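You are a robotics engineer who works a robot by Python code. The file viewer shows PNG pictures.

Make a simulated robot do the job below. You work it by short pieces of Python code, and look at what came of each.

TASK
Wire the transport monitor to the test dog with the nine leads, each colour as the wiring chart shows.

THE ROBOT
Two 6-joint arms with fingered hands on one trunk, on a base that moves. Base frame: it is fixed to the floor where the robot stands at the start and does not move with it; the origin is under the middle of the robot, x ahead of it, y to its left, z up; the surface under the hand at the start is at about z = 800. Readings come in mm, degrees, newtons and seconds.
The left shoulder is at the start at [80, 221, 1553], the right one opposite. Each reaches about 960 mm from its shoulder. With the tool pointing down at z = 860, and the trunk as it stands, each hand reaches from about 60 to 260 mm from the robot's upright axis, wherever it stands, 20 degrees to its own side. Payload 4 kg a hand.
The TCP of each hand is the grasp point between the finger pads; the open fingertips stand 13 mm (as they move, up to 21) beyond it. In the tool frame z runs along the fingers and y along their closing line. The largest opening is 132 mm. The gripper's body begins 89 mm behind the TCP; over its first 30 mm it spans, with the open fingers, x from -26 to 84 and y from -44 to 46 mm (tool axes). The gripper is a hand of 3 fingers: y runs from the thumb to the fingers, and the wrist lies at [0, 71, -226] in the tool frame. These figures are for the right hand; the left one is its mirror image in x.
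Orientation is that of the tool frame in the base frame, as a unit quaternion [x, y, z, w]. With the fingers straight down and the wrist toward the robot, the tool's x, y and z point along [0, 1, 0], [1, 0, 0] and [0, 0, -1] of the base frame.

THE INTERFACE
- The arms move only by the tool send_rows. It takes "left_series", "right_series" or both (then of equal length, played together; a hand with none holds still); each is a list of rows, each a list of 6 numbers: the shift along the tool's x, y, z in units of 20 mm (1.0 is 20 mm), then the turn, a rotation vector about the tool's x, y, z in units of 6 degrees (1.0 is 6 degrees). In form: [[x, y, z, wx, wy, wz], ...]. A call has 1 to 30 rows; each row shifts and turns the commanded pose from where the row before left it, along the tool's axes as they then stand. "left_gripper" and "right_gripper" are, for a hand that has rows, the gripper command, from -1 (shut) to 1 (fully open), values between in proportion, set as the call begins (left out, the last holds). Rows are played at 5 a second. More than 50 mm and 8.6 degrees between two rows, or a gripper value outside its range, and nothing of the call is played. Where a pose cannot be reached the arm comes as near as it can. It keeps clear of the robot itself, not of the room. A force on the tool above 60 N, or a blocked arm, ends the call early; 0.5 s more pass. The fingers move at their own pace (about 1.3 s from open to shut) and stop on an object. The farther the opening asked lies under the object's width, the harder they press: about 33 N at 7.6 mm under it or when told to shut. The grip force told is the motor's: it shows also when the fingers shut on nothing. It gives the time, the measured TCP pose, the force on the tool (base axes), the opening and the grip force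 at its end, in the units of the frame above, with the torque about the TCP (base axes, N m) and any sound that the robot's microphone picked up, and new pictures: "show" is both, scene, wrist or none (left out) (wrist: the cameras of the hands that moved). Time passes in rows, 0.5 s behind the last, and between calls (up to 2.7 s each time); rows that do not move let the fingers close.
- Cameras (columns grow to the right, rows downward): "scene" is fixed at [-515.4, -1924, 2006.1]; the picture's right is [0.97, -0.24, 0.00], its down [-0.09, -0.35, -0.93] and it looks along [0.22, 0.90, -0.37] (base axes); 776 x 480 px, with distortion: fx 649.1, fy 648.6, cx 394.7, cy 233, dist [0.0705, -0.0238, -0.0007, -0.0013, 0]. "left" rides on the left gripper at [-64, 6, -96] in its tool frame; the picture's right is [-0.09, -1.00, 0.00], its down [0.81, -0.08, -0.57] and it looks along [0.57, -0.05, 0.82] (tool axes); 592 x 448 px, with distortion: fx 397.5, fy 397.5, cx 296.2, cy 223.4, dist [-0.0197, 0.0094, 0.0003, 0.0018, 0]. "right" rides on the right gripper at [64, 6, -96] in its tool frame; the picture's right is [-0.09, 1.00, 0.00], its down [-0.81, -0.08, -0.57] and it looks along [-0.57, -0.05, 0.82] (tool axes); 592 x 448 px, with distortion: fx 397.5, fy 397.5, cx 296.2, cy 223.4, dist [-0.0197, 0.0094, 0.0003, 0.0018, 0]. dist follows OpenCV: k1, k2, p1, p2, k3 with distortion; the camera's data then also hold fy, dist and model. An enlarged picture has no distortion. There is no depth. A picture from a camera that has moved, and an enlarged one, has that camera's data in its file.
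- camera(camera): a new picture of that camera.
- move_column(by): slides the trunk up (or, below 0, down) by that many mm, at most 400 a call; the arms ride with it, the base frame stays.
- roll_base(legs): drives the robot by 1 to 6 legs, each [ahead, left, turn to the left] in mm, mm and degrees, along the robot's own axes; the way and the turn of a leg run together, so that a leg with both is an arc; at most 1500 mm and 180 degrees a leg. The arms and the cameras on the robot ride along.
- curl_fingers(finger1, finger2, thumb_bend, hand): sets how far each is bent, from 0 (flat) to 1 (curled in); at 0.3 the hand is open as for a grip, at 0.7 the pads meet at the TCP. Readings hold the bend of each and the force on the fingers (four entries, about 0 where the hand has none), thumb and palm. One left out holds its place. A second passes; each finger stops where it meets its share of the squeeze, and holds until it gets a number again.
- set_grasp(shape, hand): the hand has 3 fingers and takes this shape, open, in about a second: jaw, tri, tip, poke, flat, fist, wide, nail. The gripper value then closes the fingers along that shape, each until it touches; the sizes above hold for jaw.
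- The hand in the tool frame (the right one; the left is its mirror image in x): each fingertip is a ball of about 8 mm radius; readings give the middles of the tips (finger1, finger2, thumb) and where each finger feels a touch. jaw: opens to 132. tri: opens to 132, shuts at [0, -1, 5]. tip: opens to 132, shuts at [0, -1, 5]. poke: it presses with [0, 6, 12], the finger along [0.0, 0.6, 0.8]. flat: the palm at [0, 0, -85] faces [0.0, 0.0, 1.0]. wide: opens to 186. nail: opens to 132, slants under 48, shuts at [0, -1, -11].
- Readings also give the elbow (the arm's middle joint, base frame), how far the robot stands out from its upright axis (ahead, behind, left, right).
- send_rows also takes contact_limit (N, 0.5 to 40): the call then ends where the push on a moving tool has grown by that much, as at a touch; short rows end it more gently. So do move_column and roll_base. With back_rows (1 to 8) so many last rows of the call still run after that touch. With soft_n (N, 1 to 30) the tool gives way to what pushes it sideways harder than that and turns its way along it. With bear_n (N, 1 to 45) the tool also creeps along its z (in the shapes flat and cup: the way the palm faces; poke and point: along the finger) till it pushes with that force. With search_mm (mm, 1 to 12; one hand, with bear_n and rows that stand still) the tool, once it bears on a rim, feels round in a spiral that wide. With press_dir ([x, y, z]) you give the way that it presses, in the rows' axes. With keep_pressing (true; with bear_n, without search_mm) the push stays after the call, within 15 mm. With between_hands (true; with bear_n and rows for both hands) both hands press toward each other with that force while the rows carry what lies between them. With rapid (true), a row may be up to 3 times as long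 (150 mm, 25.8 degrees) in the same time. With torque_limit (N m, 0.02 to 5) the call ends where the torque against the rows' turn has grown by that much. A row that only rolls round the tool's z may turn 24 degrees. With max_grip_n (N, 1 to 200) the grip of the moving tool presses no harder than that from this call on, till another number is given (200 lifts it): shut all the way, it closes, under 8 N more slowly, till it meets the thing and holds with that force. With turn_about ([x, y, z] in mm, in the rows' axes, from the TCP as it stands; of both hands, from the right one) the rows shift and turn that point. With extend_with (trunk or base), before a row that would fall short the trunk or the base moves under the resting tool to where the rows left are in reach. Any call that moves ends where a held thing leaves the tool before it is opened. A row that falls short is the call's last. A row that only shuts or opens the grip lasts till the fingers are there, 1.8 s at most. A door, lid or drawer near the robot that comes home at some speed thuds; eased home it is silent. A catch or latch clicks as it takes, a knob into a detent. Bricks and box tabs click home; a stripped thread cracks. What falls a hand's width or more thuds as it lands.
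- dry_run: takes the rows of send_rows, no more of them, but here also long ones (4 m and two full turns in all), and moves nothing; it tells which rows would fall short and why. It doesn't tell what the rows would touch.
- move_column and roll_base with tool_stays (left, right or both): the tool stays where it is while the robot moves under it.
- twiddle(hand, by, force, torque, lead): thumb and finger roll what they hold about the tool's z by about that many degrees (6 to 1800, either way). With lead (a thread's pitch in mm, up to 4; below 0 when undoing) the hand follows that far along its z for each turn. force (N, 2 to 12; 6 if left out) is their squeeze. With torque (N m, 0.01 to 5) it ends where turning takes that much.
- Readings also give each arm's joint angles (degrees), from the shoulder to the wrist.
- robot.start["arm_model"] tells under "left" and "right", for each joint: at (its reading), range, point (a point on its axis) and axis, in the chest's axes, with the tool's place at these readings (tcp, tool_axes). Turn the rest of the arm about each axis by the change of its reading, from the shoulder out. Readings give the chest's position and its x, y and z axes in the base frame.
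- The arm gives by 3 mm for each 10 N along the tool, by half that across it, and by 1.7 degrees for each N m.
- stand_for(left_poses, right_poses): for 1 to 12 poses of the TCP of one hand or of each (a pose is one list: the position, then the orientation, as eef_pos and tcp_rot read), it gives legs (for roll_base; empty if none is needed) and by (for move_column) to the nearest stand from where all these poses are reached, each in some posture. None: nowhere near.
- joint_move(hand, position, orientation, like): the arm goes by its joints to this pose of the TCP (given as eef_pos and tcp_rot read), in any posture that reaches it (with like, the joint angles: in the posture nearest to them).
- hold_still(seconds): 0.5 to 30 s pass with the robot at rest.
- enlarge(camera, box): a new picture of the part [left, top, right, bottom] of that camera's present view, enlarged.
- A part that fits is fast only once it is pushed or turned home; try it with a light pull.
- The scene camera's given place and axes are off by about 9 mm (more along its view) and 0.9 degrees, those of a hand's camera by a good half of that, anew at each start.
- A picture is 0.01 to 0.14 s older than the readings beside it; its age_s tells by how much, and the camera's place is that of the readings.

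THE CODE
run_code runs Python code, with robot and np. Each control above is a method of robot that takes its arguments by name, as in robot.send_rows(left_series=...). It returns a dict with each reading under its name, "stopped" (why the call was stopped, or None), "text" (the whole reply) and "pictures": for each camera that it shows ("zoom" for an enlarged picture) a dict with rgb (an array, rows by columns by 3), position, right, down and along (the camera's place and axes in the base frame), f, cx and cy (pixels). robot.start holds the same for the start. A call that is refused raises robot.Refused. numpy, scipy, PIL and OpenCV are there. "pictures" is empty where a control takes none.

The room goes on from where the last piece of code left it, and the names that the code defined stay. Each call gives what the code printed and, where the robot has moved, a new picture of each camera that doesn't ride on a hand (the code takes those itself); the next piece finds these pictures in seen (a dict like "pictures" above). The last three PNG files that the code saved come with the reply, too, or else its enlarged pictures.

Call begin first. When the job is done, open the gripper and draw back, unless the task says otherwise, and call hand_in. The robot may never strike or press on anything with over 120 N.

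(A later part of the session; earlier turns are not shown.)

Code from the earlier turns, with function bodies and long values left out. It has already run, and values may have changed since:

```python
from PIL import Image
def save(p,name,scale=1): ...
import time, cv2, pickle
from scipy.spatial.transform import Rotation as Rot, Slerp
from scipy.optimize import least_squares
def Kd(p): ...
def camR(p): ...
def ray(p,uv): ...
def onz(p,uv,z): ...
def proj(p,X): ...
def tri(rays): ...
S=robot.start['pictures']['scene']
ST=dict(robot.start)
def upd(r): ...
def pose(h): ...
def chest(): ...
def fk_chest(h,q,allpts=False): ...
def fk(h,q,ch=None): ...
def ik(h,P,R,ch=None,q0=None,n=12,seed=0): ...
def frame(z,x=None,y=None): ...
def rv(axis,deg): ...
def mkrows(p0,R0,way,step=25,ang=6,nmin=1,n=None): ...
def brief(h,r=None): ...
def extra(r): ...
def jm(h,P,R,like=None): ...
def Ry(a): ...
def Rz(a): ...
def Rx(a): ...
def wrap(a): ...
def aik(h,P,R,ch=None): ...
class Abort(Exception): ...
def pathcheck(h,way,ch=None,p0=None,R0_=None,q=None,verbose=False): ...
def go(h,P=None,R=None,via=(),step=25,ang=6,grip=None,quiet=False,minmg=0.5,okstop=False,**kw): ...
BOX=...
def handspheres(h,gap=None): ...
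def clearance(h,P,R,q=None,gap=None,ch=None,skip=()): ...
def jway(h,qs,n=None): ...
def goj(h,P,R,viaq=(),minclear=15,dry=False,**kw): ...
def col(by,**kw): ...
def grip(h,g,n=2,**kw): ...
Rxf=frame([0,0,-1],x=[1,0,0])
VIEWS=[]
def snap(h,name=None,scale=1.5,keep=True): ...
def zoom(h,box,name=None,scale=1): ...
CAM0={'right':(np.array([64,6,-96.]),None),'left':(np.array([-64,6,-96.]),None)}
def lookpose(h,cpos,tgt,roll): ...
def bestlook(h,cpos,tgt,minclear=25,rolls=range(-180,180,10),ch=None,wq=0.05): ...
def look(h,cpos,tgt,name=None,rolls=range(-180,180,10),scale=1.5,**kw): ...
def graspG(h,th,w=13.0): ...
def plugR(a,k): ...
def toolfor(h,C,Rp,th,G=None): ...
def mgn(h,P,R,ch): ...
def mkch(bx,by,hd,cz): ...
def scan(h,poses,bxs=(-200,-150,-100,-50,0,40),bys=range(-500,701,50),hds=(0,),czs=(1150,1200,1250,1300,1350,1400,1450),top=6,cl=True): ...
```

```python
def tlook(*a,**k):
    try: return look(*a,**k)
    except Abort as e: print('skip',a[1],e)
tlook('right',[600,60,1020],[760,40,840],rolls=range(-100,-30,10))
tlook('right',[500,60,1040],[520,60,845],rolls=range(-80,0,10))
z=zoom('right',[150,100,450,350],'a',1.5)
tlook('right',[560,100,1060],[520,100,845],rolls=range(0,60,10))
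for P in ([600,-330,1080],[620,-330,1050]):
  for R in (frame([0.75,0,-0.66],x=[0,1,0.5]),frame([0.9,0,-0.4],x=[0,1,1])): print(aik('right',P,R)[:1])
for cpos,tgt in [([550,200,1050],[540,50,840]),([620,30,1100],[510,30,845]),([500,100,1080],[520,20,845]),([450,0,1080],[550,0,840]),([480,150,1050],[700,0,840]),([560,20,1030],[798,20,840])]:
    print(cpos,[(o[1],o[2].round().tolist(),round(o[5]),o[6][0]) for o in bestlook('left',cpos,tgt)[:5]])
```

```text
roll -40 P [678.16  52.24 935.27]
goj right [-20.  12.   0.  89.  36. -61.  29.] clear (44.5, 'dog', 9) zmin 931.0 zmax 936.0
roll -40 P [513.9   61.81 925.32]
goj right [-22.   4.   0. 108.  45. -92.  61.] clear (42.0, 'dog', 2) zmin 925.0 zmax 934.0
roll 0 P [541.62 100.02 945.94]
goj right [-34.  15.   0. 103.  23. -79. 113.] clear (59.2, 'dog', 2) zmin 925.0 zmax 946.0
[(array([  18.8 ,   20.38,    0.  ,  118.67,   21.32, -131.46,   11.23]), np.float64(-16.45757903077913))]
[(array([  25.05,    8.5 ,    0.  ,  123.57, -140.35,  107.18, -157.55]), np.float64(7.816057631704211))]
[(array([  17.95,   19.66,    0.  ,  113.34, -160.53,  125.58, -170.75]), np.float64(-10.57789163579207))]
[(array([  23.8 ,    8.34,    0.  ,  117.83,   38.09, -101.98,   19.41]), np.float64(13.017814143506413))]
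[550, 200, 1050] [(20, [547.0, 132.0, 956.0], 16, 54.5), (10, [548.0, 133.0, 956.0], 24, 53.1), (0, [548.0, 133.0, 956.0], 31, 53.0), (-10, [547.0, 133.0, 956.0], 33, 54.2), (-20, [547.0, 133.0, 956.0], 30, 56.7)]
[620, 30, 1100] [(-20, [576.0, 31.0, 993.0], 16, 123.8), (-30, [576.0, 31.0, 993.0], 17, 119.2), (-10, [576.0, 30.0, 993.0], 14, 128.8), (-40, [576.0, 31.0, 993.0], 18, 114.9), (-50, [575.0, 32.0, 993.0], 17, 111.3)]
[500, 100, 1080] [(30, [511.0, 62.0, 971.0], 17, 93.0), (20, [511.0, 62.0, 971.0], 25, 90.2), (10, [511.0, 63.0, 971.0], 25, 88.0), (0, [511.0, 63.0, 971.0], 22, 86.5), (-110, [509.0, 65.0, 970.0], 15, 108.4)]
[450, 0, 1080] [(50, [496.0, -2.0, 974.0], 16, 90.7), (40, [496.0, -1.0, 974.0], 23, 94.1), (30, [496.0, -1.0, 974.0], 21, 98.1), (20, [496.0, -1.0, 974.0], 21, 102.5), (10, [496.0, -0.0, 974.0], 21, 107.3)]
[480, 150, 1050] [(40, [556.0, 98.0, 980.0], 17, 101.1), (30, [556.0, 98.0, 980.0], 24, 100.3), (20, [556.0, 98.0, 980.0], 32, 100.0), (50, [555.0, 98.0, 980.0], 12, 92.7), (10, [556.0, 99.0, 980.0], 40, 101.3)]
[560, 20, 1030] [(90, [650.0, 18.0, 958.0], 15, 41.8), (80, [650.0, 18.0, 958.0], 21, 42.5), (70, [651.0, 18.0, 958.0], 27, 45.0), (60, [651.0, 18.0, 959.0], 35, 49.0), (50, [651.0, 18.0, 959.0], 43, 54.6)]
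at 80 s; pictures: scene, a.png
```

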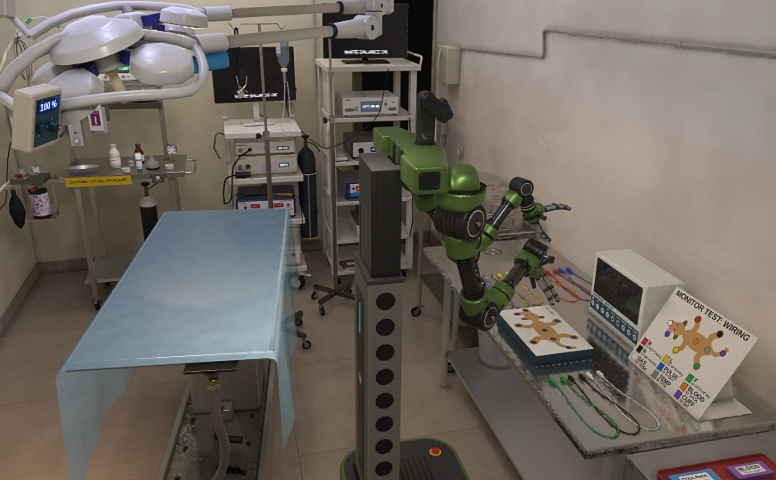

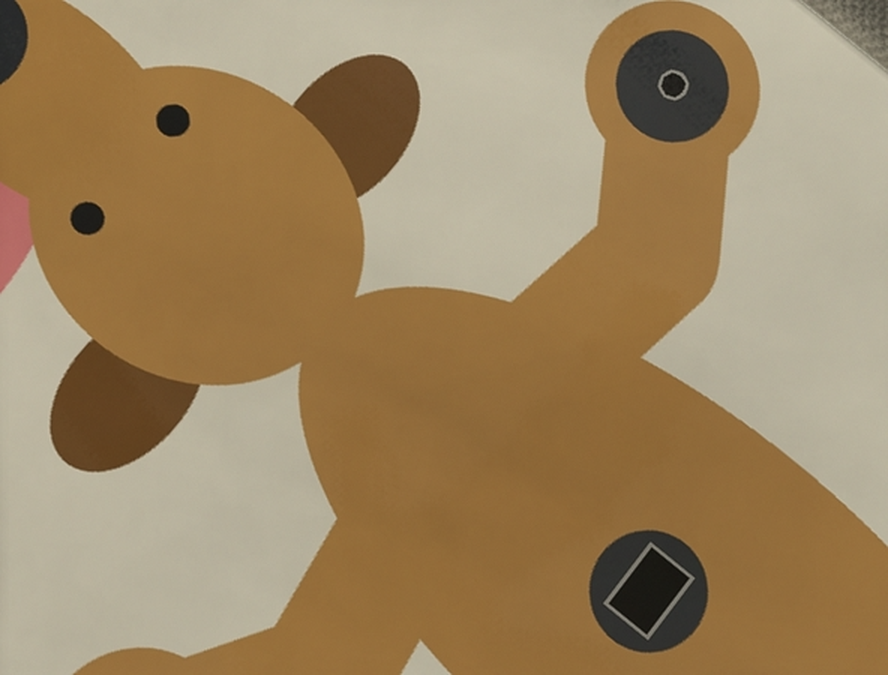

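```python
PARK={'right':np.array([35,-15,0,140,0,-70,0.]),'left':np.array([35,-15,0,140,0,-70,0.])}
def park(h,q=None,**kw):
    P,R,pts=fk(h,PARK[h] if q is None else q); return goj(h,P,R,quiet=True,**kw)
print(fk('right',PARK['right']))
park('right')
tlook('left',[550,200,1050],[540,50,840],rolls=[-10])
tlook('left',[620,30,1100],[510,30,845],rolls=[-20])
tlook('left',[500,100,1080],[520,20,845],rolls=[20])
tlook('left',[450,0,1080],[550,0,840],rolls=[40])
tlook('left',[480,150,1050],[700,0,840],rolls=[10])
tlook('left',[560,20,1030],[798,20,840],'a',rolls=[70])
tlook('left',[600,80,1000],[798,50,840],rolls=[20])
tlook('left',[600,-40,1020],[760,-30,840],rolls=range(30,100,10))
tlook('left',[500,-40,1040],[520,-40,845],rolls=range(0,80,10))
tlook('left',[560,-60,1060],[520,-60,845],rolls=range(-60,10,10))
for v in VIEWS:
    P,R=v['tcp']; print(v['hand'],R.T@(v['position']-P),np.degrees(Rot.from_matrix(CAM0[v['hand']][1].T@R.T@camR(v)).as_rotvec()))
```

```text
(array([ 464.99, -490.78, 1125.82]), array([[ 0.57, -0.07,  0.82],
       [ 0.82,  0.05, -0.57],
       [ 0.  ,  1.  ,  0.09]]), array([[  77.37, -219.6 , 1486.53],
       [  77.54, -219.61, 1382.93],
       [  53.83, -203.02, 1274.3 ],
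       [  28.63, -185.23, 1010.8 ],
       [ 119.87, -249.13, 1042.58],
       [ 275.69, -358.29, 1176.26],
       [ 322.76, -391.2 , 1136.22]]))
goj right [ 35. -15.   0. 140.  -0. -70.   0.] clear (87.0, 'dog', 2) zmin 949.0 zmax 1125.0
roll -10 P [547.49 133.19 955.77]
goj left [ 10.  -4.   0. 113.  70. -77.  90.] clear (55.1, 'dog', 0) zmin 957.0 zmax 1126.0
roll -20 P [575.98  30.69 993.19]
goj left [-20.  22.   0. 104.  21. -99. 126.] clear (52.9, 'dog', 0) zmin 945.0 zmax 993.0
roll 20 P [511.14  62.25 971.38]
goj left [  1.  -6.   0. 119.  66. -90.  65.] clear (78.1, 'dog', 0) zmin 951.0 zmax 986.0
roll 40 P [495.85  -1.29 973.96]
goj left [-16.  -7.   0. 124.  42. -89.  48.] clear (94.2, 'dog', 2) zmin 970.0 zmax 974.0
roll 10 P [556.2  98.6 980. ]
goj left [  8. -10.   0. 104.  89. -75.  10.] clear (92.1, 'dog', 2) zmin 967.0 zmax 981.0
roll 70 P [650.71  18.12 958.47]
goj left [ -8.  11.   0.  97.  33. -88.  -2.] clear (44.7, 'dog', 2) zmin 954.0 zmax 977.0
roll 20 P [690.35  65.8  929.41]
goj left [ -3.   6.   0.  82.  74. -54.  -2.] clear (45.9, 'dog', 2) zmin 930.0 zmax 958.0
roll 30 P [678.01 -36.21 934.86]
goj left [-19.   9.   0.  89.  42. -53.  30.] clear (48.6, 'dog', 10) zmin 926.0 zmax 935.0
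roll 40 P [513.32 -41.29 925.24]
goj left [-19.   3.   0. 109.  46. -94.  60.] clear (49.4, 'dog', 2) zmin 925.0 zmax 935.0
roll 0 P [540.84 -60.   946.07]
goj left [-29.  12.   0. 107.  26. -82. 110.] clear (59.4, 'dog', 2) zmin 926.0 zmax 946.0
right [ 63.33  10.08 -95.94] [ 0.02  0.14 -0.18]
right [ 63.31   5.38 -93.77] [ 0.02  0.08 -0.04]
right [ 62.15   6.61 -95.64] [ 0.11  0.12 -0.02]
right [ 61.34   4.89 -95.12] [-0.03  0.13  0.03]
right [ 60.41   5.17 -97.38] [ 0.08 -0.03  0.11]
right [ 64.83   3.86 -96.24] [-0.04 -0.01 -0.06]
right [ 61.59   5.38 -96.09] [ 0.02 -0.05 -0.05]
right [ 61.49   4.7  -95.5 ] [-0.07  0.02  0.06]
right [ 60.23   6.79 -94.29] [ 0.22  0.07 -0.08]
right [ 61.41   6.16 -94.77] [ 0.07 -0.14  0.04]
left [-62.29   5.95 -96.11] [-0.35 -0.07  0.05]
left [-63.75   7.86 -97.24] [-0.41  0.1   0.01]
left [-63.97   6.12 -97.16] [-0.34 -0.01  0.06]
left [-63.77   5.62 -98.54] [-0.35 -0.03 -0.04]
left [-64.39   6.9  -97.67] [-0.32 -0.22  0.04]
left [-63.39   6.02 -97.19] [-0.29  0.04  0.14]
left [-63.42   6.85 -97.13] [-0.3  -0.05  0.01]
left [-62.72   6.95 -97.05] [-0.36 -0.19  0.11]
left [-62.66   5.24 -98.09] [-0.41 -0.15 -0.11]
left [-63.31   7.25 -97.56] [-0.16  0.03  0.13]
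at 121 s; pictures: scene, a.png
```

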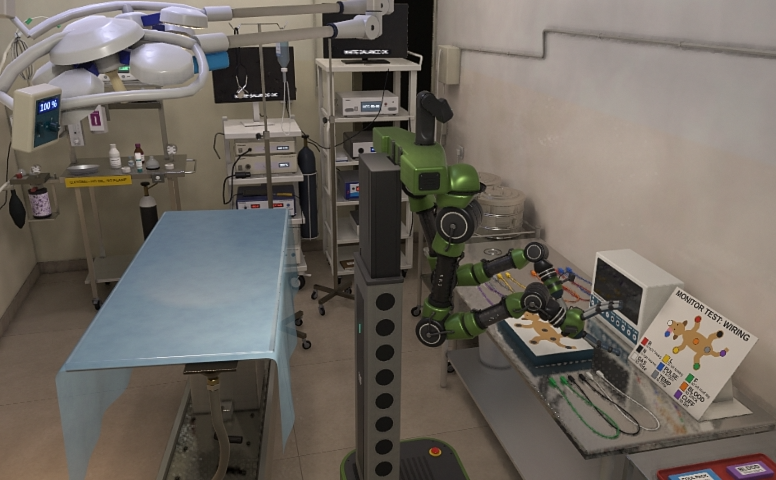

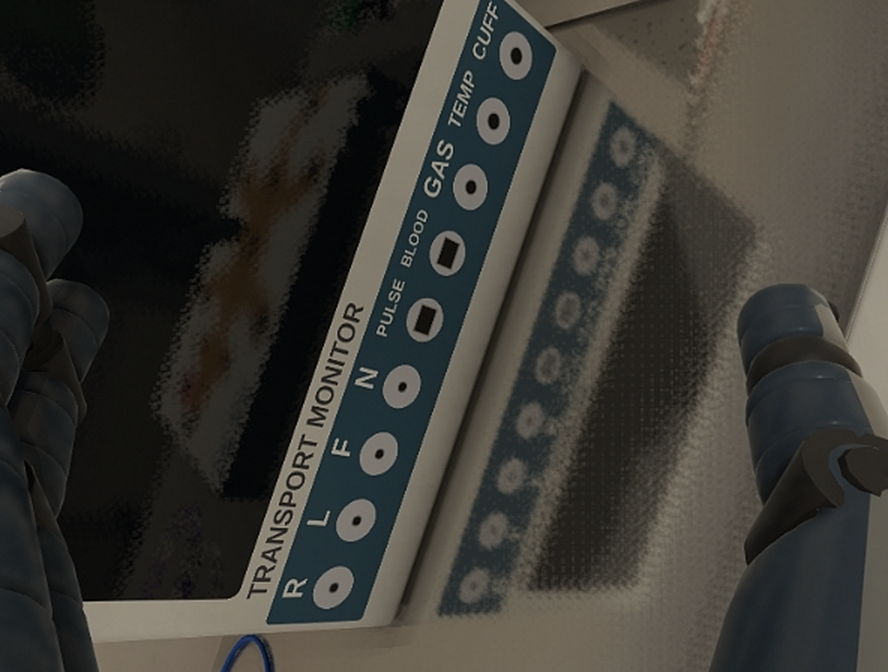

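```python
from scipy.ndimage import map_coordinates, gaussian_filter
r=upd(robot.hold_still(seconds=1)); v=snap('left',keep=False); P,R=v['tcp']; print(R.T@(v['position']-P),np.degrees(Rot.from_matrix(CAM0['left'][1].T@R.T@camR(v)).as_rotvec()))
v=snap('right',keep=False); P,R=v['tcp']; print(R.T@(v['position']-P),np.degrees(Rot.from_matrix(CAM0['right'][1].T@R.T@camR(v)).as_rotvec()))
v=VIEWS[1]
DOG0={n:onz(v,np.array(uv)/1.5,846) for n,uv in dict(RF=(277,190),RH=(571,133),tail=(715,232),rump=(576,308),back=(440,334),LF=(362,489),LH=(599,445),tongue=(182,468),nose=(105,400)).items()}
def onx(p,uv,x):
    o,v=ray(p,uv); return o+v*(x-o[0])/v[0]
v=VIEWS[5]
MON0={n:onx(v,np.array(uv)/1.5,798) for n,uv in dict(R=(294,64),L=(328,120),F=(362,177),N=(397,236),PULSE=(432,296),BLOOD=(468,356),GAS=(504,417),TEMP=(542,480),CUFF=(579,542)).items()}
print(DOG0);print(MON0)
def rectify(p,C,e1,e2,half,res,prj=None):
    n=int(half/res); g=np.arange(-n,n+1)*res; A,B=np.meshgrid(g,g)
    X=C+A[...,None]*e1+B[...,None]*e2
    uv=(prj or proj)(p,X.reshape(-1,3)).reshape(2*n+1,2*n+1,2).astype(np.float32)
    H,W=p['rgb'].shape[:2]
    ok=(uv[...,0]>0)&(uv[...,0]<W-1)&(uv[...,1]>0)&(uv[...,1]<H-1)
    return cv2.remap(p['rgb'],uv[...,0],uv[...,1],cv2.INTER_CUBIC),ok
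def finddisc(p,C,kind,rad=11,half=24,prj=None,search=9):
    e1,e2=(np.array([1.,0,0]),np.array([0,1.,0])) if kind=='dog' else (np.array([0,1.,0]),np.array([0,0,1.]))
    if (C-p['position'])@p['along']<50: return None
    res=0.25
    im,ok=rectify(p,C,e1,e2,half,res,prj); n=im.shape[0]//2
    g=gaussian_filter(im[...,0].astype(float),1.0); sg=1 if kind=='dog' else -1
    yy,xx=np.mgrid[-60:61,-60:61]*res; rr=np.hypot(xx,yy)
    ker=((rr>rad+.3)&(rr<rad+2)).astype(np.float32); ker/=ker.sum(); k2=((rr<rad-.3)&(rr>rad-2)).astype(np.float32); ker-=k2/k2.sum()
    sc=cv2.filter2D(g.astype(np.float32),-1,ker)*sg; s=int(search/res)
    sub=sc[n-s:n+s+1,n-s:n+s+1]; j,i=np.unravel_index(sub.argmax(),sub.shape); c=np.array([i+n-s,j+n-s],float)
    if sub.max()<15: return None
    for it in range(2):
        an=np.linspace(0,2*np.pi,72,endpoint=False); rs=np.arange(rad-2,rad+2,0.1)/res
        xs=c[0]+np.cos(an)[:,None]*rs; ys=c[1]+np.sin(an)[:,None]*rs
        pr=map_coordinates(g,[ys,xs],order=1,mode='nearest')*sg; okr=map_coordinates(ok.astype(float),[ys,xs],order=1).min(1)>.99
        d=np.diff(pr,axis=1); d=np.maximum(d,0)**2; w=d.sum(1); re=(d*(rs[1:]+rs[:-1])/2).sum(1)/np.maximum(w,1e-9)
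        con=pr[:,-5:].mean(1)-pr[:,:5].mean(1); good=okr&(con>max(15,0.5*np.median(con)))
        if good.sum()<62: return None
        pts=c+np.c_[np.cos(an),np.sin(an)][good]*re[good,None]
        f=least_squares(lambda x:np.hypot(*(pts-x[:2]).T)-x[2],np.r_[c,rad/res],loss='soft_l1'); c=f.x[:2]
    rms=np.sqrt(np.mean(f.fun**2))*res
    X=C+(c[0]-n)*res*e1+(c[1]-n)*res*e2
    return dict(X=X,uv=(prj or proj)(p,X)[0],r=f.x[2]*res,rms=rms)
OBS=[]
for i,v in enumerate(VIEWS):
    s=''
    for kind,D in (('dog',DOG0),('mon',MON0)):
        for n,C in D.items():
            d=finddisc(v,C,kind)
            if d and d['rms']<0.4: OBS.append((i,n,d['uv'])); s+=f" {n}:{d['r']:.1f}"
    print(i,v['hand'],s)
```

```text
[-63.54   7.25 -97.41] [-0.27  0.08  0.08]
[ 63.29   3.55 -96.45] [ 0.22  0.04 -0.02]
{'RF': array([585.85,  55.47, 846.  ]), 'RH': array([588.06, -67.43, 846.  ]), 'tail': array([ 535.56, -128.7 ,  846.  ]), 'rump': array([510.88, -64.03, 846.  ]), 'back': array([509.78,  -0.31, 846.  ]), 'LF': array([432.01,  52.98, 846.  ]), 'LH': array([433.56, -70.6 , 846.  ]), 'tongue': array([462.74, 136.87, 846.  ]), 'nose': array([506.14, 158.87, 846.  ])}
{'R': array([798.  , 165.47, 840.97]), 'L': array([798.  , 128.96, 841.75]), 'F': array([798.  ,  92.96, 842.16]), 'N': array([798.  ,  56.6 , 842.46]), 'PULSE': array([798.  ,  20.6 , 842.42]), 'BLOOD': array([798.  , -15.  , 842.92]), 'GAS': array([798.  , -50.38, 843.07]), 'TEMP': array([798.  , -86.46, 843.66]), 'CUFF': array([ 798.  , -121.32,  844.01])}
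0 right  RF:10.7 RH:10.8 tail:11.0 rump:10.9 back:10.9 LF:10.8 LH:10.9 tongue:10.9 nose:11.1
1 right  RF:10.8 RH:10.9 tail:11.0 rump:10.8 back:10.9 LF:10.8 LH:10.9 tongue:10.9
2 right  RF:10.7 RH:10.8 rump:10.8 back:10.8 LF:10.8 LH:10.9 tongue:10.8 nose:10.9
3 right  RF:10.7 RH:10.8 tail:10.9 rump:10.8 back:10.8 nose:10.8 BLOOD:11.2 GAS:11.2 TEMP:11.2 CUFF:11.1
4 right  RF:10.8 RH:10.8 R:11.5 L:11.4 F:11.4 N:11.4 PULSE:11.3 BLOOD:11.3 GAS:11.3 TEMP:11.3 CUFF:11.2
5 right  R:11.5 L:11.4 F:11.4 N:11.4 PULSE:11.3 BLOOD:11.3 GAS:11.3 TEMP:11.2 CUFF:11.2
6 right  R:11.5 L:11.5 F:11.4 N:11.4 PULSE:11.4 BLOOD:11.3 GAS:11.3 TEMP:11.2 CUFF:11.2
7 right  R:11.5 L:11.5 F:11.4 N:11.4 PULSE:11.4 BLOOD:11.3 GAS:11.3 TEMP:11.2 CUFF:11.2
8 right  RF:10.7 rump:10.7 back:10.7 LF:10.7 nose:10.8
9 right  RF:10.8 back:10.9 LF:10.8 tongue:10.8 nose:10.9
10 left  RF:10.7 RH:10.7 tail:10.8 rump:10.7 back:10.8 LF:10.8 LH:10.8 tongue:10.9 nose:10.9
11 left  RF:11.0 RH:11.0 rump:11.0 back:11.0 LF:11.1 LH:11.1 tongue:11.1 nose:11.1
12 left  RF:10.9 RH:10.9 tail:10.9 rump:10.9 back:11.0 LF:11.0 LH:11.0 tongue:11.0
13 left  RF:11.1 RH:11.1 tail:11.1 rump:11.0 back:11.1 F:11.2 N:11.1 PULSE:11.1
14 left  RF:11.0 RH:10.9 R:11.2 L:11.2 F:11.1 N:11.1 PULSE:11.0 BLOOD:11.0 GAS:10.9 TEMP:10.9 CUFF:10.8
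15 left  R:11.3 L:11.3 F:11.2
16 left  R:11.5 L:11.4 F:11.3 N:11.2 PULSE:11.1 BLOOD:11.0 GAS:10.9 TEMP:10.8 CUFF:10.8
17 left  L:11.5 F:11.4 N:11.3 PULSE:11.2 BLOOD:11.1 GAS:11.0 TEMP:10.9 CUFF:10.8
18 left  RH:11.0 tail:11.0 rump:11.0 back:11.1 LH:11.1
19 left  RF:11.0 RH:11.0 tail:11.1 rump:11.0 back:11.1 LF:11.1 LH:11.1
at 122 s; pictures: scene
```

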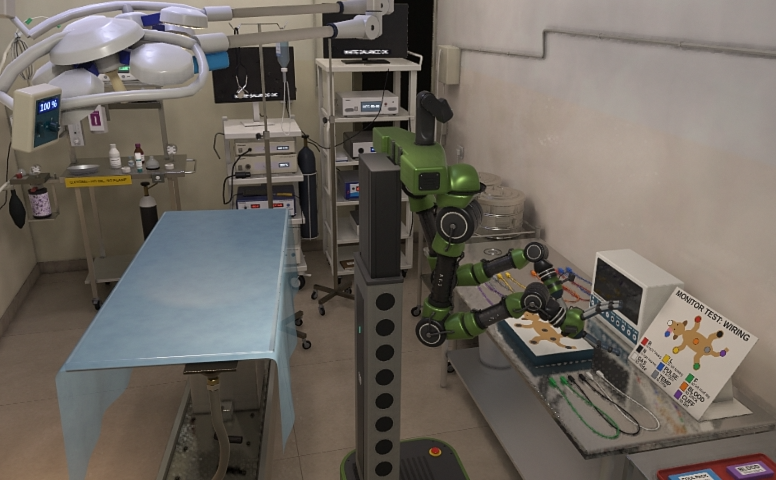

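```python
NAMES=list(DOG0)+list(MON0); X0=np.array([{**DOG0,**MON0}[n] for n in NAMES])
def basepose(v,mode):
    if mode=='cam': return np.array(v['position'],float),Rot.from_matrix(camR(v)).as_matrix()
    P,R=v['tcp']; c,Rc=CAM0[v['hand']]; return P+R@c,R@Rc
def projc(v,pos,Rw,X):
    K,d=Kd(v); return cv2.projectPoints((np.atleast_2d(X)-pos)@Rw,np.zeros(3),np.zeros(3),K,d)[0][:,0]
def BA(mode,pv=True,sp=0.7,sr=0.12):
    nv=len(VIEWS); byv=[[(NAMES.index(n),uv) for j,n,uv in OBS if j==i] for i in range(nv)]
    def f(x):
        X=x[:54].reshape(18,3); res=[]
        for i,v in enumerate(VIEWS):
            e=x[54:60] if v['hand']=='right' else x[60:66]
            pos,Rw=basepose(v,mode); pos=pos+Rw@e[:3]; Rw=Rw@Rot.from_rotvec(np.radians(e[3:])).as_matrix()
            if pv:
                d=x[66+6*i:72+6*i]; pos=pos+d[:3]; Rw=Rot.from_rotvec(np.radians(d[3:])).as_matrix()@Rw
            res.append(((projc(v,pos,Rw,X[[k for k,_ in byv[i]]])-np.array([u for _,u in byv[i]]))/0.15).ravel())
        if pv: res.append((x[66:].reshape(-1,6)/np.array([sp]*3+[sr]*3)).ravel())
        return np.concatenate(res)
    r=least_squares(f,np.r_[X0.ravel(),np.zeros(12+(6*nv if pv else 0))])
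    px=r.fun[:2*len(OBS)]*0.15
    print(mode,pv,'rms px',np.sqrt(np.mean(px**2)).round(3),'right',r.x[54:60],'left',r.x[60:66])
    if pv: print('  per-view sd',r.x[66:].reshape(-1,6).std(0))
    return r.x
for mode in ('cam','tcp'):
    BA(mode,False); x=BA(mode)
    print(x[66:].reshape(-1,6)[:,:3].T)
    if mode=='cam': XC=x
    else: XT=x
for i,n in enumerate(NAMES): print(n,XC[3*i:3*i+3],XT[3*i:3*i+3])
```

```text
cam False rms px 0.87 right [ 3.83  0.32 -2.76  0.31 -0.34 -0.21] left [ 6.4  -0.1   0.5  -0.11 -0.04  0.35]
cam True rms px 0.027 right [ 3.01  0.51 -1.96  0.29 -0.18 -0.36] left [4.89 2.79 0.94 0.48 0.28 0.31]
  per-view sd [0.55 0.57 0.55 0.05 0.04 0.05]
[[-0.44 -0.14 -0.24 -0.22  1.16  0.81  0.39  0.48 -0.23 -0.03 -0.17  0.4  -0.26  0.46 -0.95 -0.56 -0.56 -0.74  0.81  0.04]
 [ 1.14 -0.1   0.55 -0.11 -0.05 -0.81 -0.05 -0.51  0.47 -0.39  0.86 -0.08  0.4  -0.62  0.77 -0.45  0.04 -0.43 -1.03  0.4 ]
 [ 0.87  0.26  0.3   0.36  0.43 -0.46  0.49 -0.18  1.42 -0.13 -0.09  0.15 -0.8  -0.45 -0.82  0.   -0.   -0.07 -0.63 -0.63]]
tcp False rms px 0.861 right [ 4.18 -0.45 -2.43  0.1  -0.29 -0.2 ] left [ 4.8   1.81 -2.22 -0.07  0.04  0.38]
tcp True rms px 0.028 right [ 2.95  0.8  -1.44  0.31 -0.16 -0.34] left [ 3.67  3.24 -1.13  0.12  0.24  0.37]
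  per-view sd [0.36 0.63 0.4  0.05 0.04 0.07]
[[-0.47  0.59  0.17 -0.15 -0.02 -0.56  0.37  0.37  0.59 -0.49 -0.15  0.36  0.05 -0.34  0.06 -0.22  0.34  0.19 -0.61 -0.1 ]
 [-1.1   0.51  0.57  0.16  0.63  0.45  0.14 -0.76 -0.71 -0.05 -1.27  0.59 -0.18 -0.4   0.94 -0.36 -0.12  0.46 -0.42  0.92]
 [-0.   -0.01  0.71 -0.19 -0.57  0.41  0.22 -0.78  0.15 -0.24 -0.18  0.9   0.05  0.36  0.12 -0.28  0.14 -0.45 -0.32 -0.02]]
RF [586.18  54.52 843.59] [586.82  55.04 845.39]
RH [588.76 -70.71 843.38] [589.27 -70.09 845.26]
tail [ 536.02 -132.75  843.24] [ 536.54 -131.96  845.22]
rump [510.55 -67.22 843.31] [511.16 -66.51 845.28]
back [509.22  -2.2  843.41] [509.9   -1.57 845.33]
LF [430.01  51.37 843.42] [430.8   52.06 845.41]
LH [432.5  -73.91 843.22] [433.2  -73.11 845.23]
tongue [460.41 137.1  843.6 ] [461.25 137.67 845.53]
nose [505.94 160.   843.75] [506.76 160.51 845.61]
R [791.57 158.95 848.78] [791.49 158.97 850.75]
L [792.28 123.79 848.74] [792.25 123.89 850.67]
F [792.96  88.94 848.72] [792.95  89.1  850.66]
N [793.71  53.75 848.65] [793.7   53.98 850.57]
PULSE [794.45  18.72 848.6 ] [794.44  19.02 850.52]
BLOOD [795.18 -16.33 848.52] [795.16 -15.96 850.46]
GAS [795.94 -51.4  848.44] [795.91 -50.95 850.38]
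TEMP [796.67 -86.47 848.39] [796.63 -85.94 850.33]
CUFF [ 797.41 -121.55  848.35] [ 797.36 -120.94  850.3 ]
at 122 s; pictures: none, as the robot has not moved
```

```python
LM={n:XT[3*i:3*i+3].copy() for i,n in enumerate(NAMES)}
off=(XT[:54]-XC[:54]).reshape(18,3).mean(0); print(off)
HE={}
for h,e in (('right',XT[54:60]),('left',XT[60:66])):
    c,Rc=CAM0[h]; HE[h]=(c+Rc@e[:3],Rc@Rot.from_rotvec(np.radians(e[3:])).as_matrix()); print(h,HE[h][0])
def still(t=0.5): return upd(robot.hold_still(seconds=t))
def fix(p):
    P,R=p['tcp']; c,Rc=HE[p['hand']]; Rw=R@Rc
    p['position']=P+R@c; p['right'],p['down'],p['along']=Rw.T; return p
def snap(h,name=None,scale=1.5,keep=False):
    p=robot.camera(camera=h)['pictures'][h]; p['tcp']=pose(h); p['hand']=h; fix(p)
    if name: save(p,name+'.png',scale)
    return p
def zoom(h,box,name=None,scale=1):
    p=robot.enlarge(camera=h,box=[int(v) for v in box])['pictures']['zoom']
    if h!='scene': p['tcp']=pose(h); p['hand']=h; fix(p)
    if name: save(p,name+'.png',scale)
    return p
def curl(h,f1=None,f2=None,tb=None,quiet=False):
    kw={k:float(v) for k,v in dict(finger1=f1,finger2=f2,thumb_bend=tb).items() if v is not None}
    r=upd(robot.curl_fingers(hand=h,**kw))
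    if not quiet: extra(r); print(kw,'tips',r[h+'_fingertips'],'bend',r[h+'_bend'],'ff',r[h+'_finger forces'],'gf',r[h+'_grasp_force'],'gap',r[h+'_finger_gap'])
    return r
go('left',pose('left')[0]+[0,0,30],quiet=True)
ims=[]
for f1,f2,tb in [(0.6,0.6,0.6),(0.7,0.64,0.64),(0.8,0.64,0.64),(0.9,0.66,0.66),(1.0,0.66,0.66),(0.0,0.66,0.66)]:
    curl('left',f1,f2,tb); ims.append(snap('left')['rgb'])
Image.fromarray(np.vstack([np.hstack(ims[:3]),np.hstack(ims[3:])])).resize((1332,672)).save('a.png')
```

```text
[0.32 0.48 1.93]
right [ 63.9    8.95 -97.64]
left [-62.34   2.16 -98.78]
{'finger1': 0.6, 'finger2': 0.6, 'thumb_bend': 0.6} tips [[-12.1, 25.3, 4.9], [12.0, 25.9, 5.6], [0.3, -24.9, 4.3]] bend [0.6, 0.6, 0.6] ff [0.0, 0.0, 0.0, 0.1, 0.0, 0.0] gf 0.2 gap 36.4
{'finger1': 0.7, 'finger2': 0.64, 'thumb_bend': 0.64} tips [[-12.3, 8.6, 5.6], [12.0, 18.5, 5.2], [0.1, -18.2, 3.4]] bend [0.7, 0.64, 0.63] ff [0.0, 0.0, 0.1, 0.0, 0.1, 0.1] gf 0.2 gap 14.9
{'finger1': 0.8, 'finger2': 0.64, 'thumb_bend': 0.64} tips [[-11.6, -7.7, -7.9], [12.0, 18.5, 5.2], [0.1, -18.2, 3.4]] bend [0.8, 0.64, 0.63] ff [0.0, 0.1, 0.0, 0.0, 0.0, 0.0] gf 0.0 gap 4.9
{'finger1': 0.9, 'finger2': 0.66, 'thumb_bend': 0.66} tips [[-12.2, -17.7, -24.0], [12.1, 14.7, 6.4], [-0.4, -16.3, 4.5]] bend [0.88, 0.66, 0.65] ff [0.0, 0.0, 0.0, 0.0, 0.0, 0.0] gf 0.0 gap 15.0
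{'finger1': 1.0, 'finger2': 0.66, 'thumb_bend': 0.66} tips [[-12.2, -21.7, -44.4], [12.1, 14.7, 6.4], [-0.4, -16.3, 4.5]] bend [1.0, 0.66, 0.66] ff [0.0, 0.0, 0.0, 0.0, 0.1, 0.0] gf 0.1 gap 34.3
{'finger1': 0.0, 'finger2': 0.66, 'thumb_bend': 0.66} tips [[-12.3, 31.8, -0.4], [12.1, 14.7, 6.4], [-0.4, -16.3, 4.5]] bend [0.57, 0.66, 0.66] ff [0.0, 0.1, 0.1, 0.1, 0.0, 0.1] gf 0.0 gap 34.6
at 129 s; pictures: scene, a.png
```

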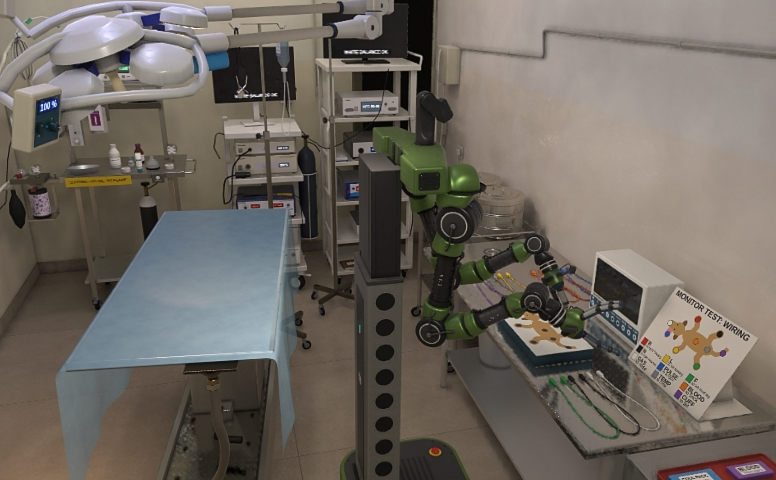

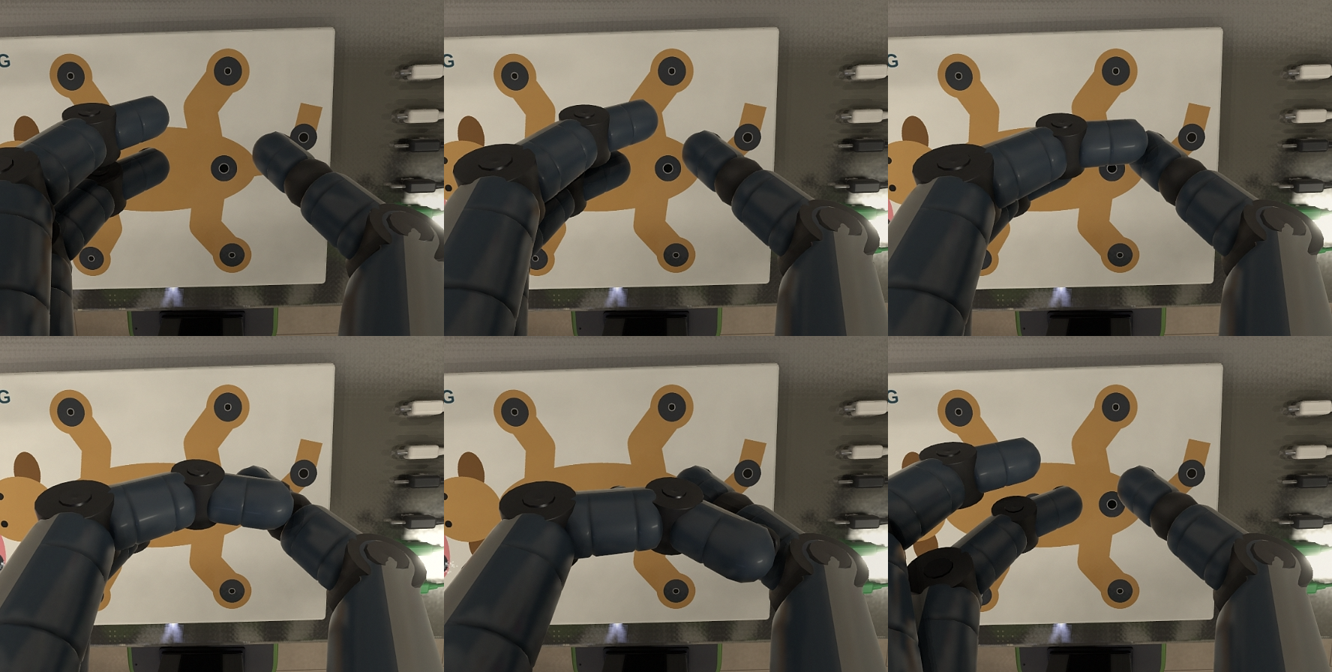

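```python
curl('left',0.3,0.3,0.3)
dm=LM['R']-LM['CUFF']; dm/=np.linalg.norm(dm); MN=np.array([dm[1],-dm[0],0]); MN/=np.linalg.norm(MN); print('monitor inward normal',MN*100)
RMON=plugR(MN,[0,0,1])
for h in ['left','right']:
  for th in (45,35):
    print(h,th)
    for o in scan(h,[toolfor(h,[418,-265,808],plugR([0,1,0],[0,0,1]),th),toolfor(h,LM['F']-MN*17,RMON,th)],bxs=(-50,0,40),bys=range(-600,1,50),hds=(-45,-30,-15,0,15,30),czs=(1200,1250,1300,1350,1400),top=4): print('   ',o)
```

```text
{'finger1': 0.3, 'finger2': 0.3, 'thumb_bend': 0.3} tips [[-11.9, 69.4, 5.7], [12.1, 74.3, 5.5], [-0.5, -76.3, 4.0]] bend [0.33, 0.3, 0.27] ff [0.1, 0.1, 0.1, 0.1, 0.1, 0.0] gf 0.0 gap 130.0
monitor inward normal [99.98  2.1   0.  ]
left 45
    ((np.float64(28.9), 0, 0, -30, 1400), 1041, [[-42, 39, 0, 34, -42, -86, -139], [30, 11, 0, 84, 37, -73, 48]])
    ((np.float64(28.0), 40, -50, -15, 1400), 1043, [[-57, 36, 0, 38, -42, -87, -140], [16, 12, 0, 83, 38, -73, 47]])
    ((np.float64(27.3), 40, -100, 0, 1400), 1066, [[-66, 36, 0, 38, -43, -83, -145], [3, 21, 0, 70, 39, -72, 43]])
    ((np.float64(26.2), 0, -50, -15, 1400), 1058, [[-53, 42, 0, 28, -43, -81, -140], [16, 19, 0, 74, 38, -71, 46]])
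left 35
    ((np.float64(26.0), -50, 0, -45, 1400), 1038, [[-25, 38, 0, 30, -46, -89, -143], [51, 10, 0, 82, 43, -66, 33]])
    ((np.float64(25.0), 0, -100, -15, 1400), 1048, [[-52, 40, 0, 27, -47, -86, -144], [22, 15, 0, 75, 44, -66, 32]])
    ((np.float64(23.9), 0, -50, -30, 1400), 1033, [[-42, 36, 0, 33, -45, -91, -143], [36, 7, 0, 85, 43, -67, 34]])
    ((np.float64(23.6), 40, -100, 0, 1350), 1002, [[-67, 43, 0, 30, -47, -90, -148], [3, 16, 0, 82, 40, -69, 40]])
right 45
right 35
at 131 s; pictures: scene
```

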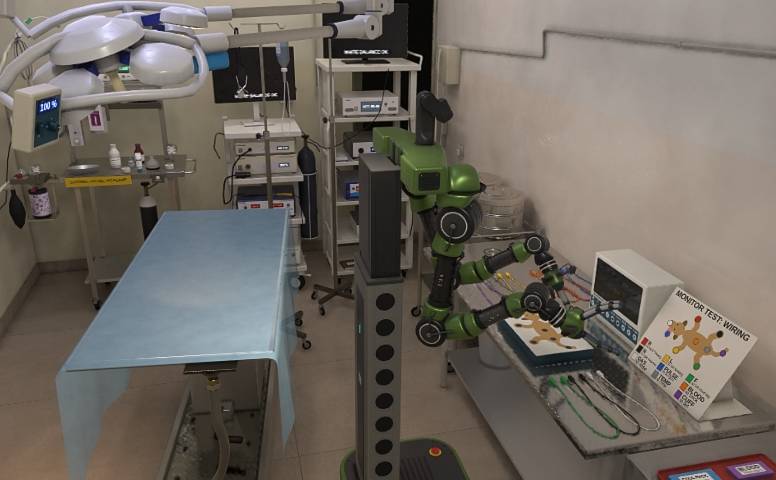

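```python
tlook('right',[250,-650,1200],[100,-750,0],'a',scale=1.5)
print(ST['stands out'],ST['robot x, y, heading'])
```

```text
roll 120 P [ 234.38 -661.94 1086.15]
goj right [ 57.   8.   0. 133.  -8. -91. 126.] clear (234.7, 'table', 10) zmin 1085.0 zmax 1128.0
[573.0, 290.0, 317.0, 711.0] [-2.7, -0.1, -0.1]
at 139 s; pictures: scene, a.png
```

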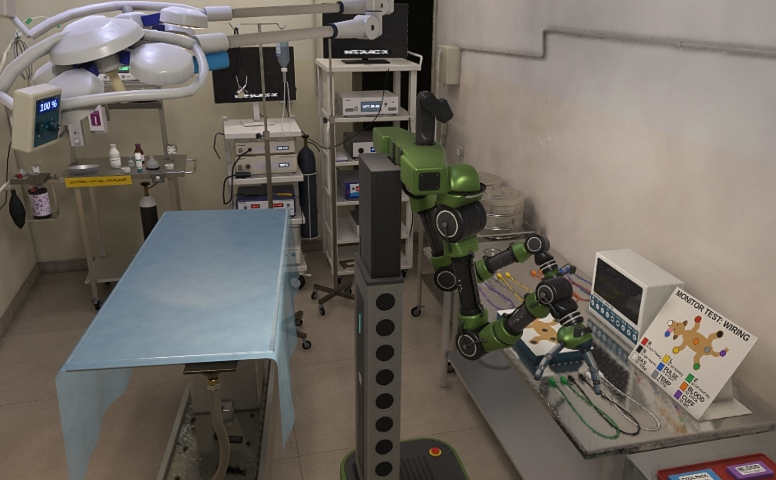

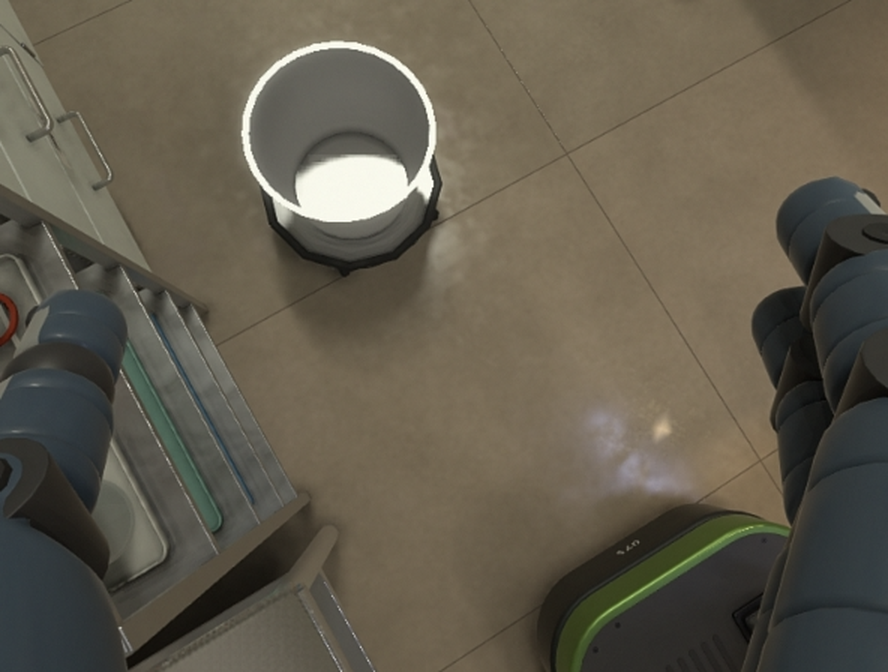

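```python
p=snap('right')
for n,uv,z in [('bucket wheel',(345,273),0),('bucket wheel2',(437,217),0),('ring',(380,262),60),('ring2',(430,225),60),('rim a',(370,218),330),('rim b',(432,160),330),('trolley leg',(305,497),0),('trolley leg2',(203,310),0),('table leg',(330,532),0),('base c',(690,505),100),('base c2',(545,600),100),('base c3',(600,555),100)]:
    print(n,onz(p,np.array(uv)/1.5,z))
for h in ['left']:
  for th in (45,):
    for x in (418,590):
      P,R=toolfor(h,[x,-265,808],plugR([0,1,0],[0,0,1]),th)
      for bx,by,hd in [(0,-450,0),(0,-500,0),(0,-550,0),(0,-600,0),(-50,-500,0),(-50,-550,0),(0,-450,20),(0,-500,20),(0,-550,20)]:
        print(x,bx,by,hd,[[(t[0].round().astype(int).tolist(),round(t[1])) for t in aik(h,P,R,mkch(bx,by,hd,cz)) if t[0][5]<0] for cz in (1300,1400)])
```

```text
bucket wheel [ 207.88 -966.77    0.  ]
bucket wheel2 [ -17.66 -981.75    0.  ]
ring [ 139.48 -937.76   60.  ]
ring2 [  16.01 -957.15   60.  ]
rim a [ 145.52 -936.46  330.  ]
rim b [  16.89 -973.68  330.  ]
trolley leg [ 486.26 -610.22    0.  ]
trolley leg2 [  492.93 -1035.17     0.  ]
table leg [ 475.47 -528.03    0.  ]
base c [-138.21 -248.63  100.  ]
base c2 [ 182.55 -243.24  100.  ]
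base c3 [  55.53 -258.71  100.  ]
418 0 -450 0 [[([-32, -8, 0, 116, -38, -86, 168], 4)], [([-32, -9, 0, 100, -40, -73, 179], -7)]]
418 0 -500 0 [[([-24, -11, 0, 119, -35, -81, 162], 10)], [([-24, -12, 0, 103, -37, -68, 172], 0)]]
418 0 -550 0 [[([-15, -14, 0, 122, -30, -76, 155], 17)], [([-15, -15, 0, 105, -34, -62, 164], 8)]]
418 0 -600 0 [[([-5, -15, 0, 123, -25, -72, 146], 24)], [([-5, -16, 0, 107, -29, -57, 154], 18)]]
418 -50 -500 0 [[([-21, -4, 0, 112, -33, -80, 159], 13)], [([-21, -5, 0, 97, -36, -66, 169], 3)]]
418 -50 -550 0 [[([-13, -7, 0, 115, -29, -76, 152], 20)], [([-13, -7, 0, 99, -32, -61, 162], 10)]]
418 0 -450 20 [[([-48, 4, 0, 103, -36, -83, 165], 7)], [([-48, 3, 0, 88, -39, -70, 176], -4)]]
418 0 -500 20 [[([-41, 1, 0, 107, -33, -80, 160], 12)], [([-41, 0, 0, 91, -36, -66, 170], 2)]]
418 0 -550 20 [[([-34, -2, 0, 110, -30, -76, 153], 19)], [([-34, -3, 0, 94, -33, -62, 163], 9)]]
590 0 -450 0 [[([-21, 16, 0, 88, -34, -76, 162], 10)], [([-21, 16, 0, 71, -37, -63, 172], 0)]]
590 0 -500 0 [[([-15, 13, 0, 92, -31, -74, 157], 15)], [([-15, 13, 0, 75, -35, -60, 166], 6)]]
590 0 -550 0 [[([-9, 11, 0, 94, -28, -72, 151], 21)], [([-9, 11, 0, 77, -32, -57, 160], 12)]]
590 0 -600 0 [[([-3, 11, 0, 95, -24, -69, 145], 27)], [([-3, 10, 0, 78, -28, -54, 153], 19)]]
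590 -50 -500 0 [[([-14, 21, 0, 81, -31, -71, 157], 15)], [([-14, 22, 0, 62, -36, -56, 168], 4)]]
590 -50 -550 0 [[([-8, 19, 0, 83, -28, -69, 152], 20)], [([-8, 20, 0, 65, -32, -54, 161], 11)]]
590 0 -450 20 [[([-40, 29, 0, 68, -34, -70, 165], 7)], [([-40, 32, 0, 45, -40, -54, 178], -6)]]
590 0 -500 20 [[([-35, 26, 0, 72, -32, -68, 159], 13)], [([-35, 29, 0, 51, -38, -53, 171], 1)]]
590 0 -550 20 [[([-29, 24, 0, 75, -29, -67, 154], 18)], [([-29, 26, 0, 55, -34, -51, 165], 7)]]
at 139 s; pictures: none, as the robot has not moved
```

```python
BOX['trolley']=([430,-1100,0],[1000,-590,900])
for q in ([20,-35,0,145,0,-60,0],[10,-30,0,145,0,-50,0],[20,-35,0,145,0,-70,0]):
    P,R,pts=fk('right',q); print(P,R[:,2],pts[3],pts[5])
PARK['right']=np.array([15,-30,0,144,0,-55,0.])
park('right')
def base(x,y,hd=0,tol=12,**kw):
    for it in range(2):
        bx,by,bh=ST['robot x, y, heading']
        d=Rz(np.radians(bh)).T@np.array([x-bx,y-by,0]); dh=hd-bh
        if np.hypot(d[0],d[1])<tol and abs(dh)<1.5: break
        legs=[[float(d[0]),float(d[1]),0.]]
        if abs(dh)>0.7: legs.append([0.,0.,float(dh)])
        r=upd(robot.roll_base(legs=legs,**kw)); extra(r)
        if r['stopped']: raise Abort('base '+str(r['stopped']))
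    print('base',ST['robot x, y, heading'],'chest',chest()[0])
goj('left',[480,150,1020],frame([0.6,0,-0.8],x=[0.8,0,0.6]),quiet=True)
base(-30,-540)
brief('left');brief('right')
```

```text
[ 430.84 -350.93 1065.82] [ 0.94 -0.34  0.  ] [ -95.37 -159.42 1054.41] [ 218.6  -273.9  1136.19]
[ 478.78 -293.24 1140.91] [ 0.95 -0.17  0.26] [ -74.71 -195.46 1039.61] [ 246.05 -252.25 1150.34]
[ 416.17 -345.49 1027.68] [ 0.93 -0.34 -0.17] [ -95.37 -159.42 1054.41] [ 218.6  -273.9  1136.19]
goj right [ 15. -30.   0. 144.  -0. -55.   0.] clear (143.2, 'trolley', 2) zmin 1088.0 zmax 1111.0
   > right hand out of reach, approached as far as the arm can: row 27 (row 27: the arm would meet the robot's body; short by 3.0 mm and 1.0 degrees)
right p [ 461.4 -429.8 1110.7] z [ 0.77 -0.63  0.09] x [0.57 0.75 0.32] F [-0.7, 0.2, -0.2] gap 132.0 gf 0.0 q [ 23 -23   0 143  -2 -62  24] stop: None
Traceback (most recent call last):
  File "code30", line 6, in <module>
    park('right')
    ~~~~^^^^^^^^^
  File "code23", line 4, in park
    P,R,pts=fk(h,PARK[h] if q is None else q); return goj(h,P,R,quiet=True,**kw)
                                                      ~~~^^^^^^^^^^^^^^^^^^^^^^^
  File "code12", line 48, in goj
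    return go(h,P,R,via=[(p,R_) for p,R_,_ in way[:-1]],step=40,ang=8,minmg=-1,**kw)
  File "code11", line 36, in go
    raise Abort('stopped: '+str(r['stopped']))
Abort: stopped: None
at 145 s; pictures: scene
```

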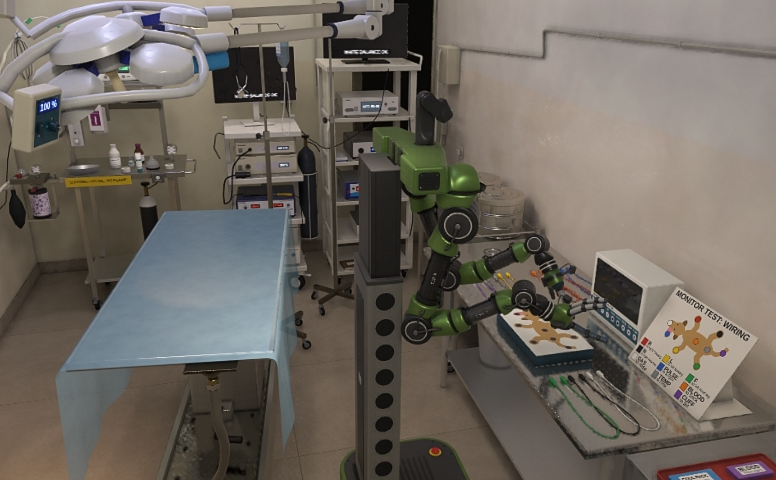

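```python
PARK['right']=np.array([20,-14,0,140,0,-62,20.])
park('right')
def base(x,y,hd=0,tol=12,**kw):
    for it in range(2):
        bx,by,bh=ST['robot x, y, heading']
        d=Rz(np.radians(bh)).T@np.array([x-bx,y-by,0]); dh=hd-bh
        if np.hypot(d[0],d[1])<tol and abs(dh)<1.5: break
        legs=[[float(d[0]),float(d[1]),0.]]
        if abs(dh)>0.7: legs.append([0.,0.,float(dh)])
        r=upd(robot.roll_base(legs=legs,**kw)); extra(r)
        if r['stopped']: raise Abort('base '+str(r['stopped']))
    print('base',ST['robot x, y, heading'],'chest',chest()[0])
goj('left',[520,150,1000],frame([0.4,0,-0.9],x=[0.8,0,0.6]),quiet=True)
base(-30,-540)
brief('left');brief('right')
```

```text
goj right [ 20. -14.   0. 140.   0. -62.  20.] clear (224.4, 'trolley', 2) zmin 1123.0 zmax 1162.0
goj left [ -21.    8.    0.  121.  -51. -114.  -88.] clear (111.7, 'dog', 2) zmin 977.0 zmax 1048.0
base [-23.7, -534.9, 0.1] chest [ -24.6 -534.4 1382.8]
left p [ 492.4 -387.   999. ] z [ 0.41 -0.   -0.91] x [0.91 0.   0.41] F [0.1, 0.9, -0.9] gap 134.8 gf 0.0 q [ -22    7    0  122  -52 -114  -88] stop: None
right p [ 488.  -952.8 1162.5] z [ 0.82 -0.53  0.21] x [0.46 0.83 0.31] F [-0.9, -0.6, 0.7] gap 132.0 gf 0.1 q [ 21 -14   0 141   1 -62  19] stop: None
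at 162 s; pictures: scene
```

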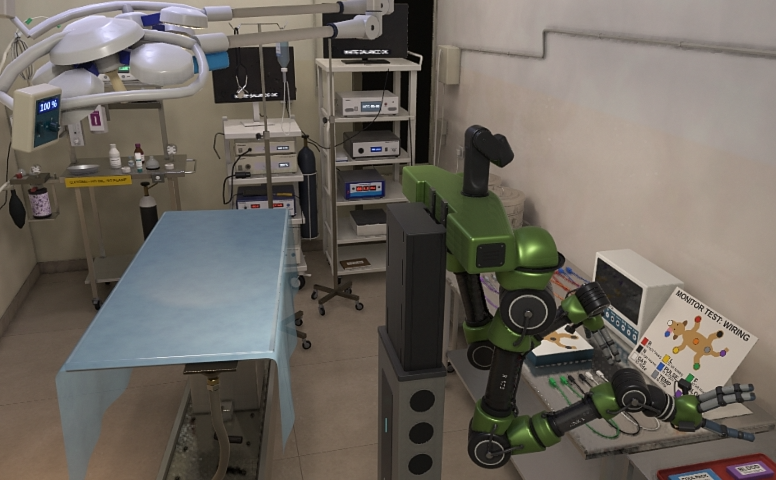

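```python
col(-30)
P,R=toolfor('left',[425,-275,808+75],plugR([0,1,0],[0,0,1]),45)
print(aik('left',P,R))
goj('left',P,R)
still()
V1=snap('left','a')
uv=proj(V1,[440,-258,807])[0]; print(uv)
Z1=zoom('left',[uv[0]-90,uv[1]-68,uv[0]+90,uv[1]+68],'b',1.5)
```

```text
chest [ -26.  -534.  1352.9]
[(array([-17.22,  -6.2 ,   0.  , 118.19, -31.13, -81.33, 154.42]), np.float64(17.579285079480485)), (array([-17.22,  -6.2 ,   0.  , 118.19, 148.87,  81.33, -25.58]), np.float64(15.129294420868234))]
goj left [-17.  -6.   0. 118. -31. -81. 154.] clear (57.9, 'table', 2) zmin 890.0 zmax 1030.0
left p [ 428.2 -275.3  889.9] z [ 0.    0.71 -0.71] x [-0.41 -0.64 -0.65] F [0.2, -0.1, 0.1] gap 134.8 gf 0.0 q [-18  -7   0 119 -32 -82 155] stop: None
   err [ 1.08 -1.1  -0.26] 0.16
[340.32 197.88]
at 177 s; pictures: scene, a.png, b.png
```

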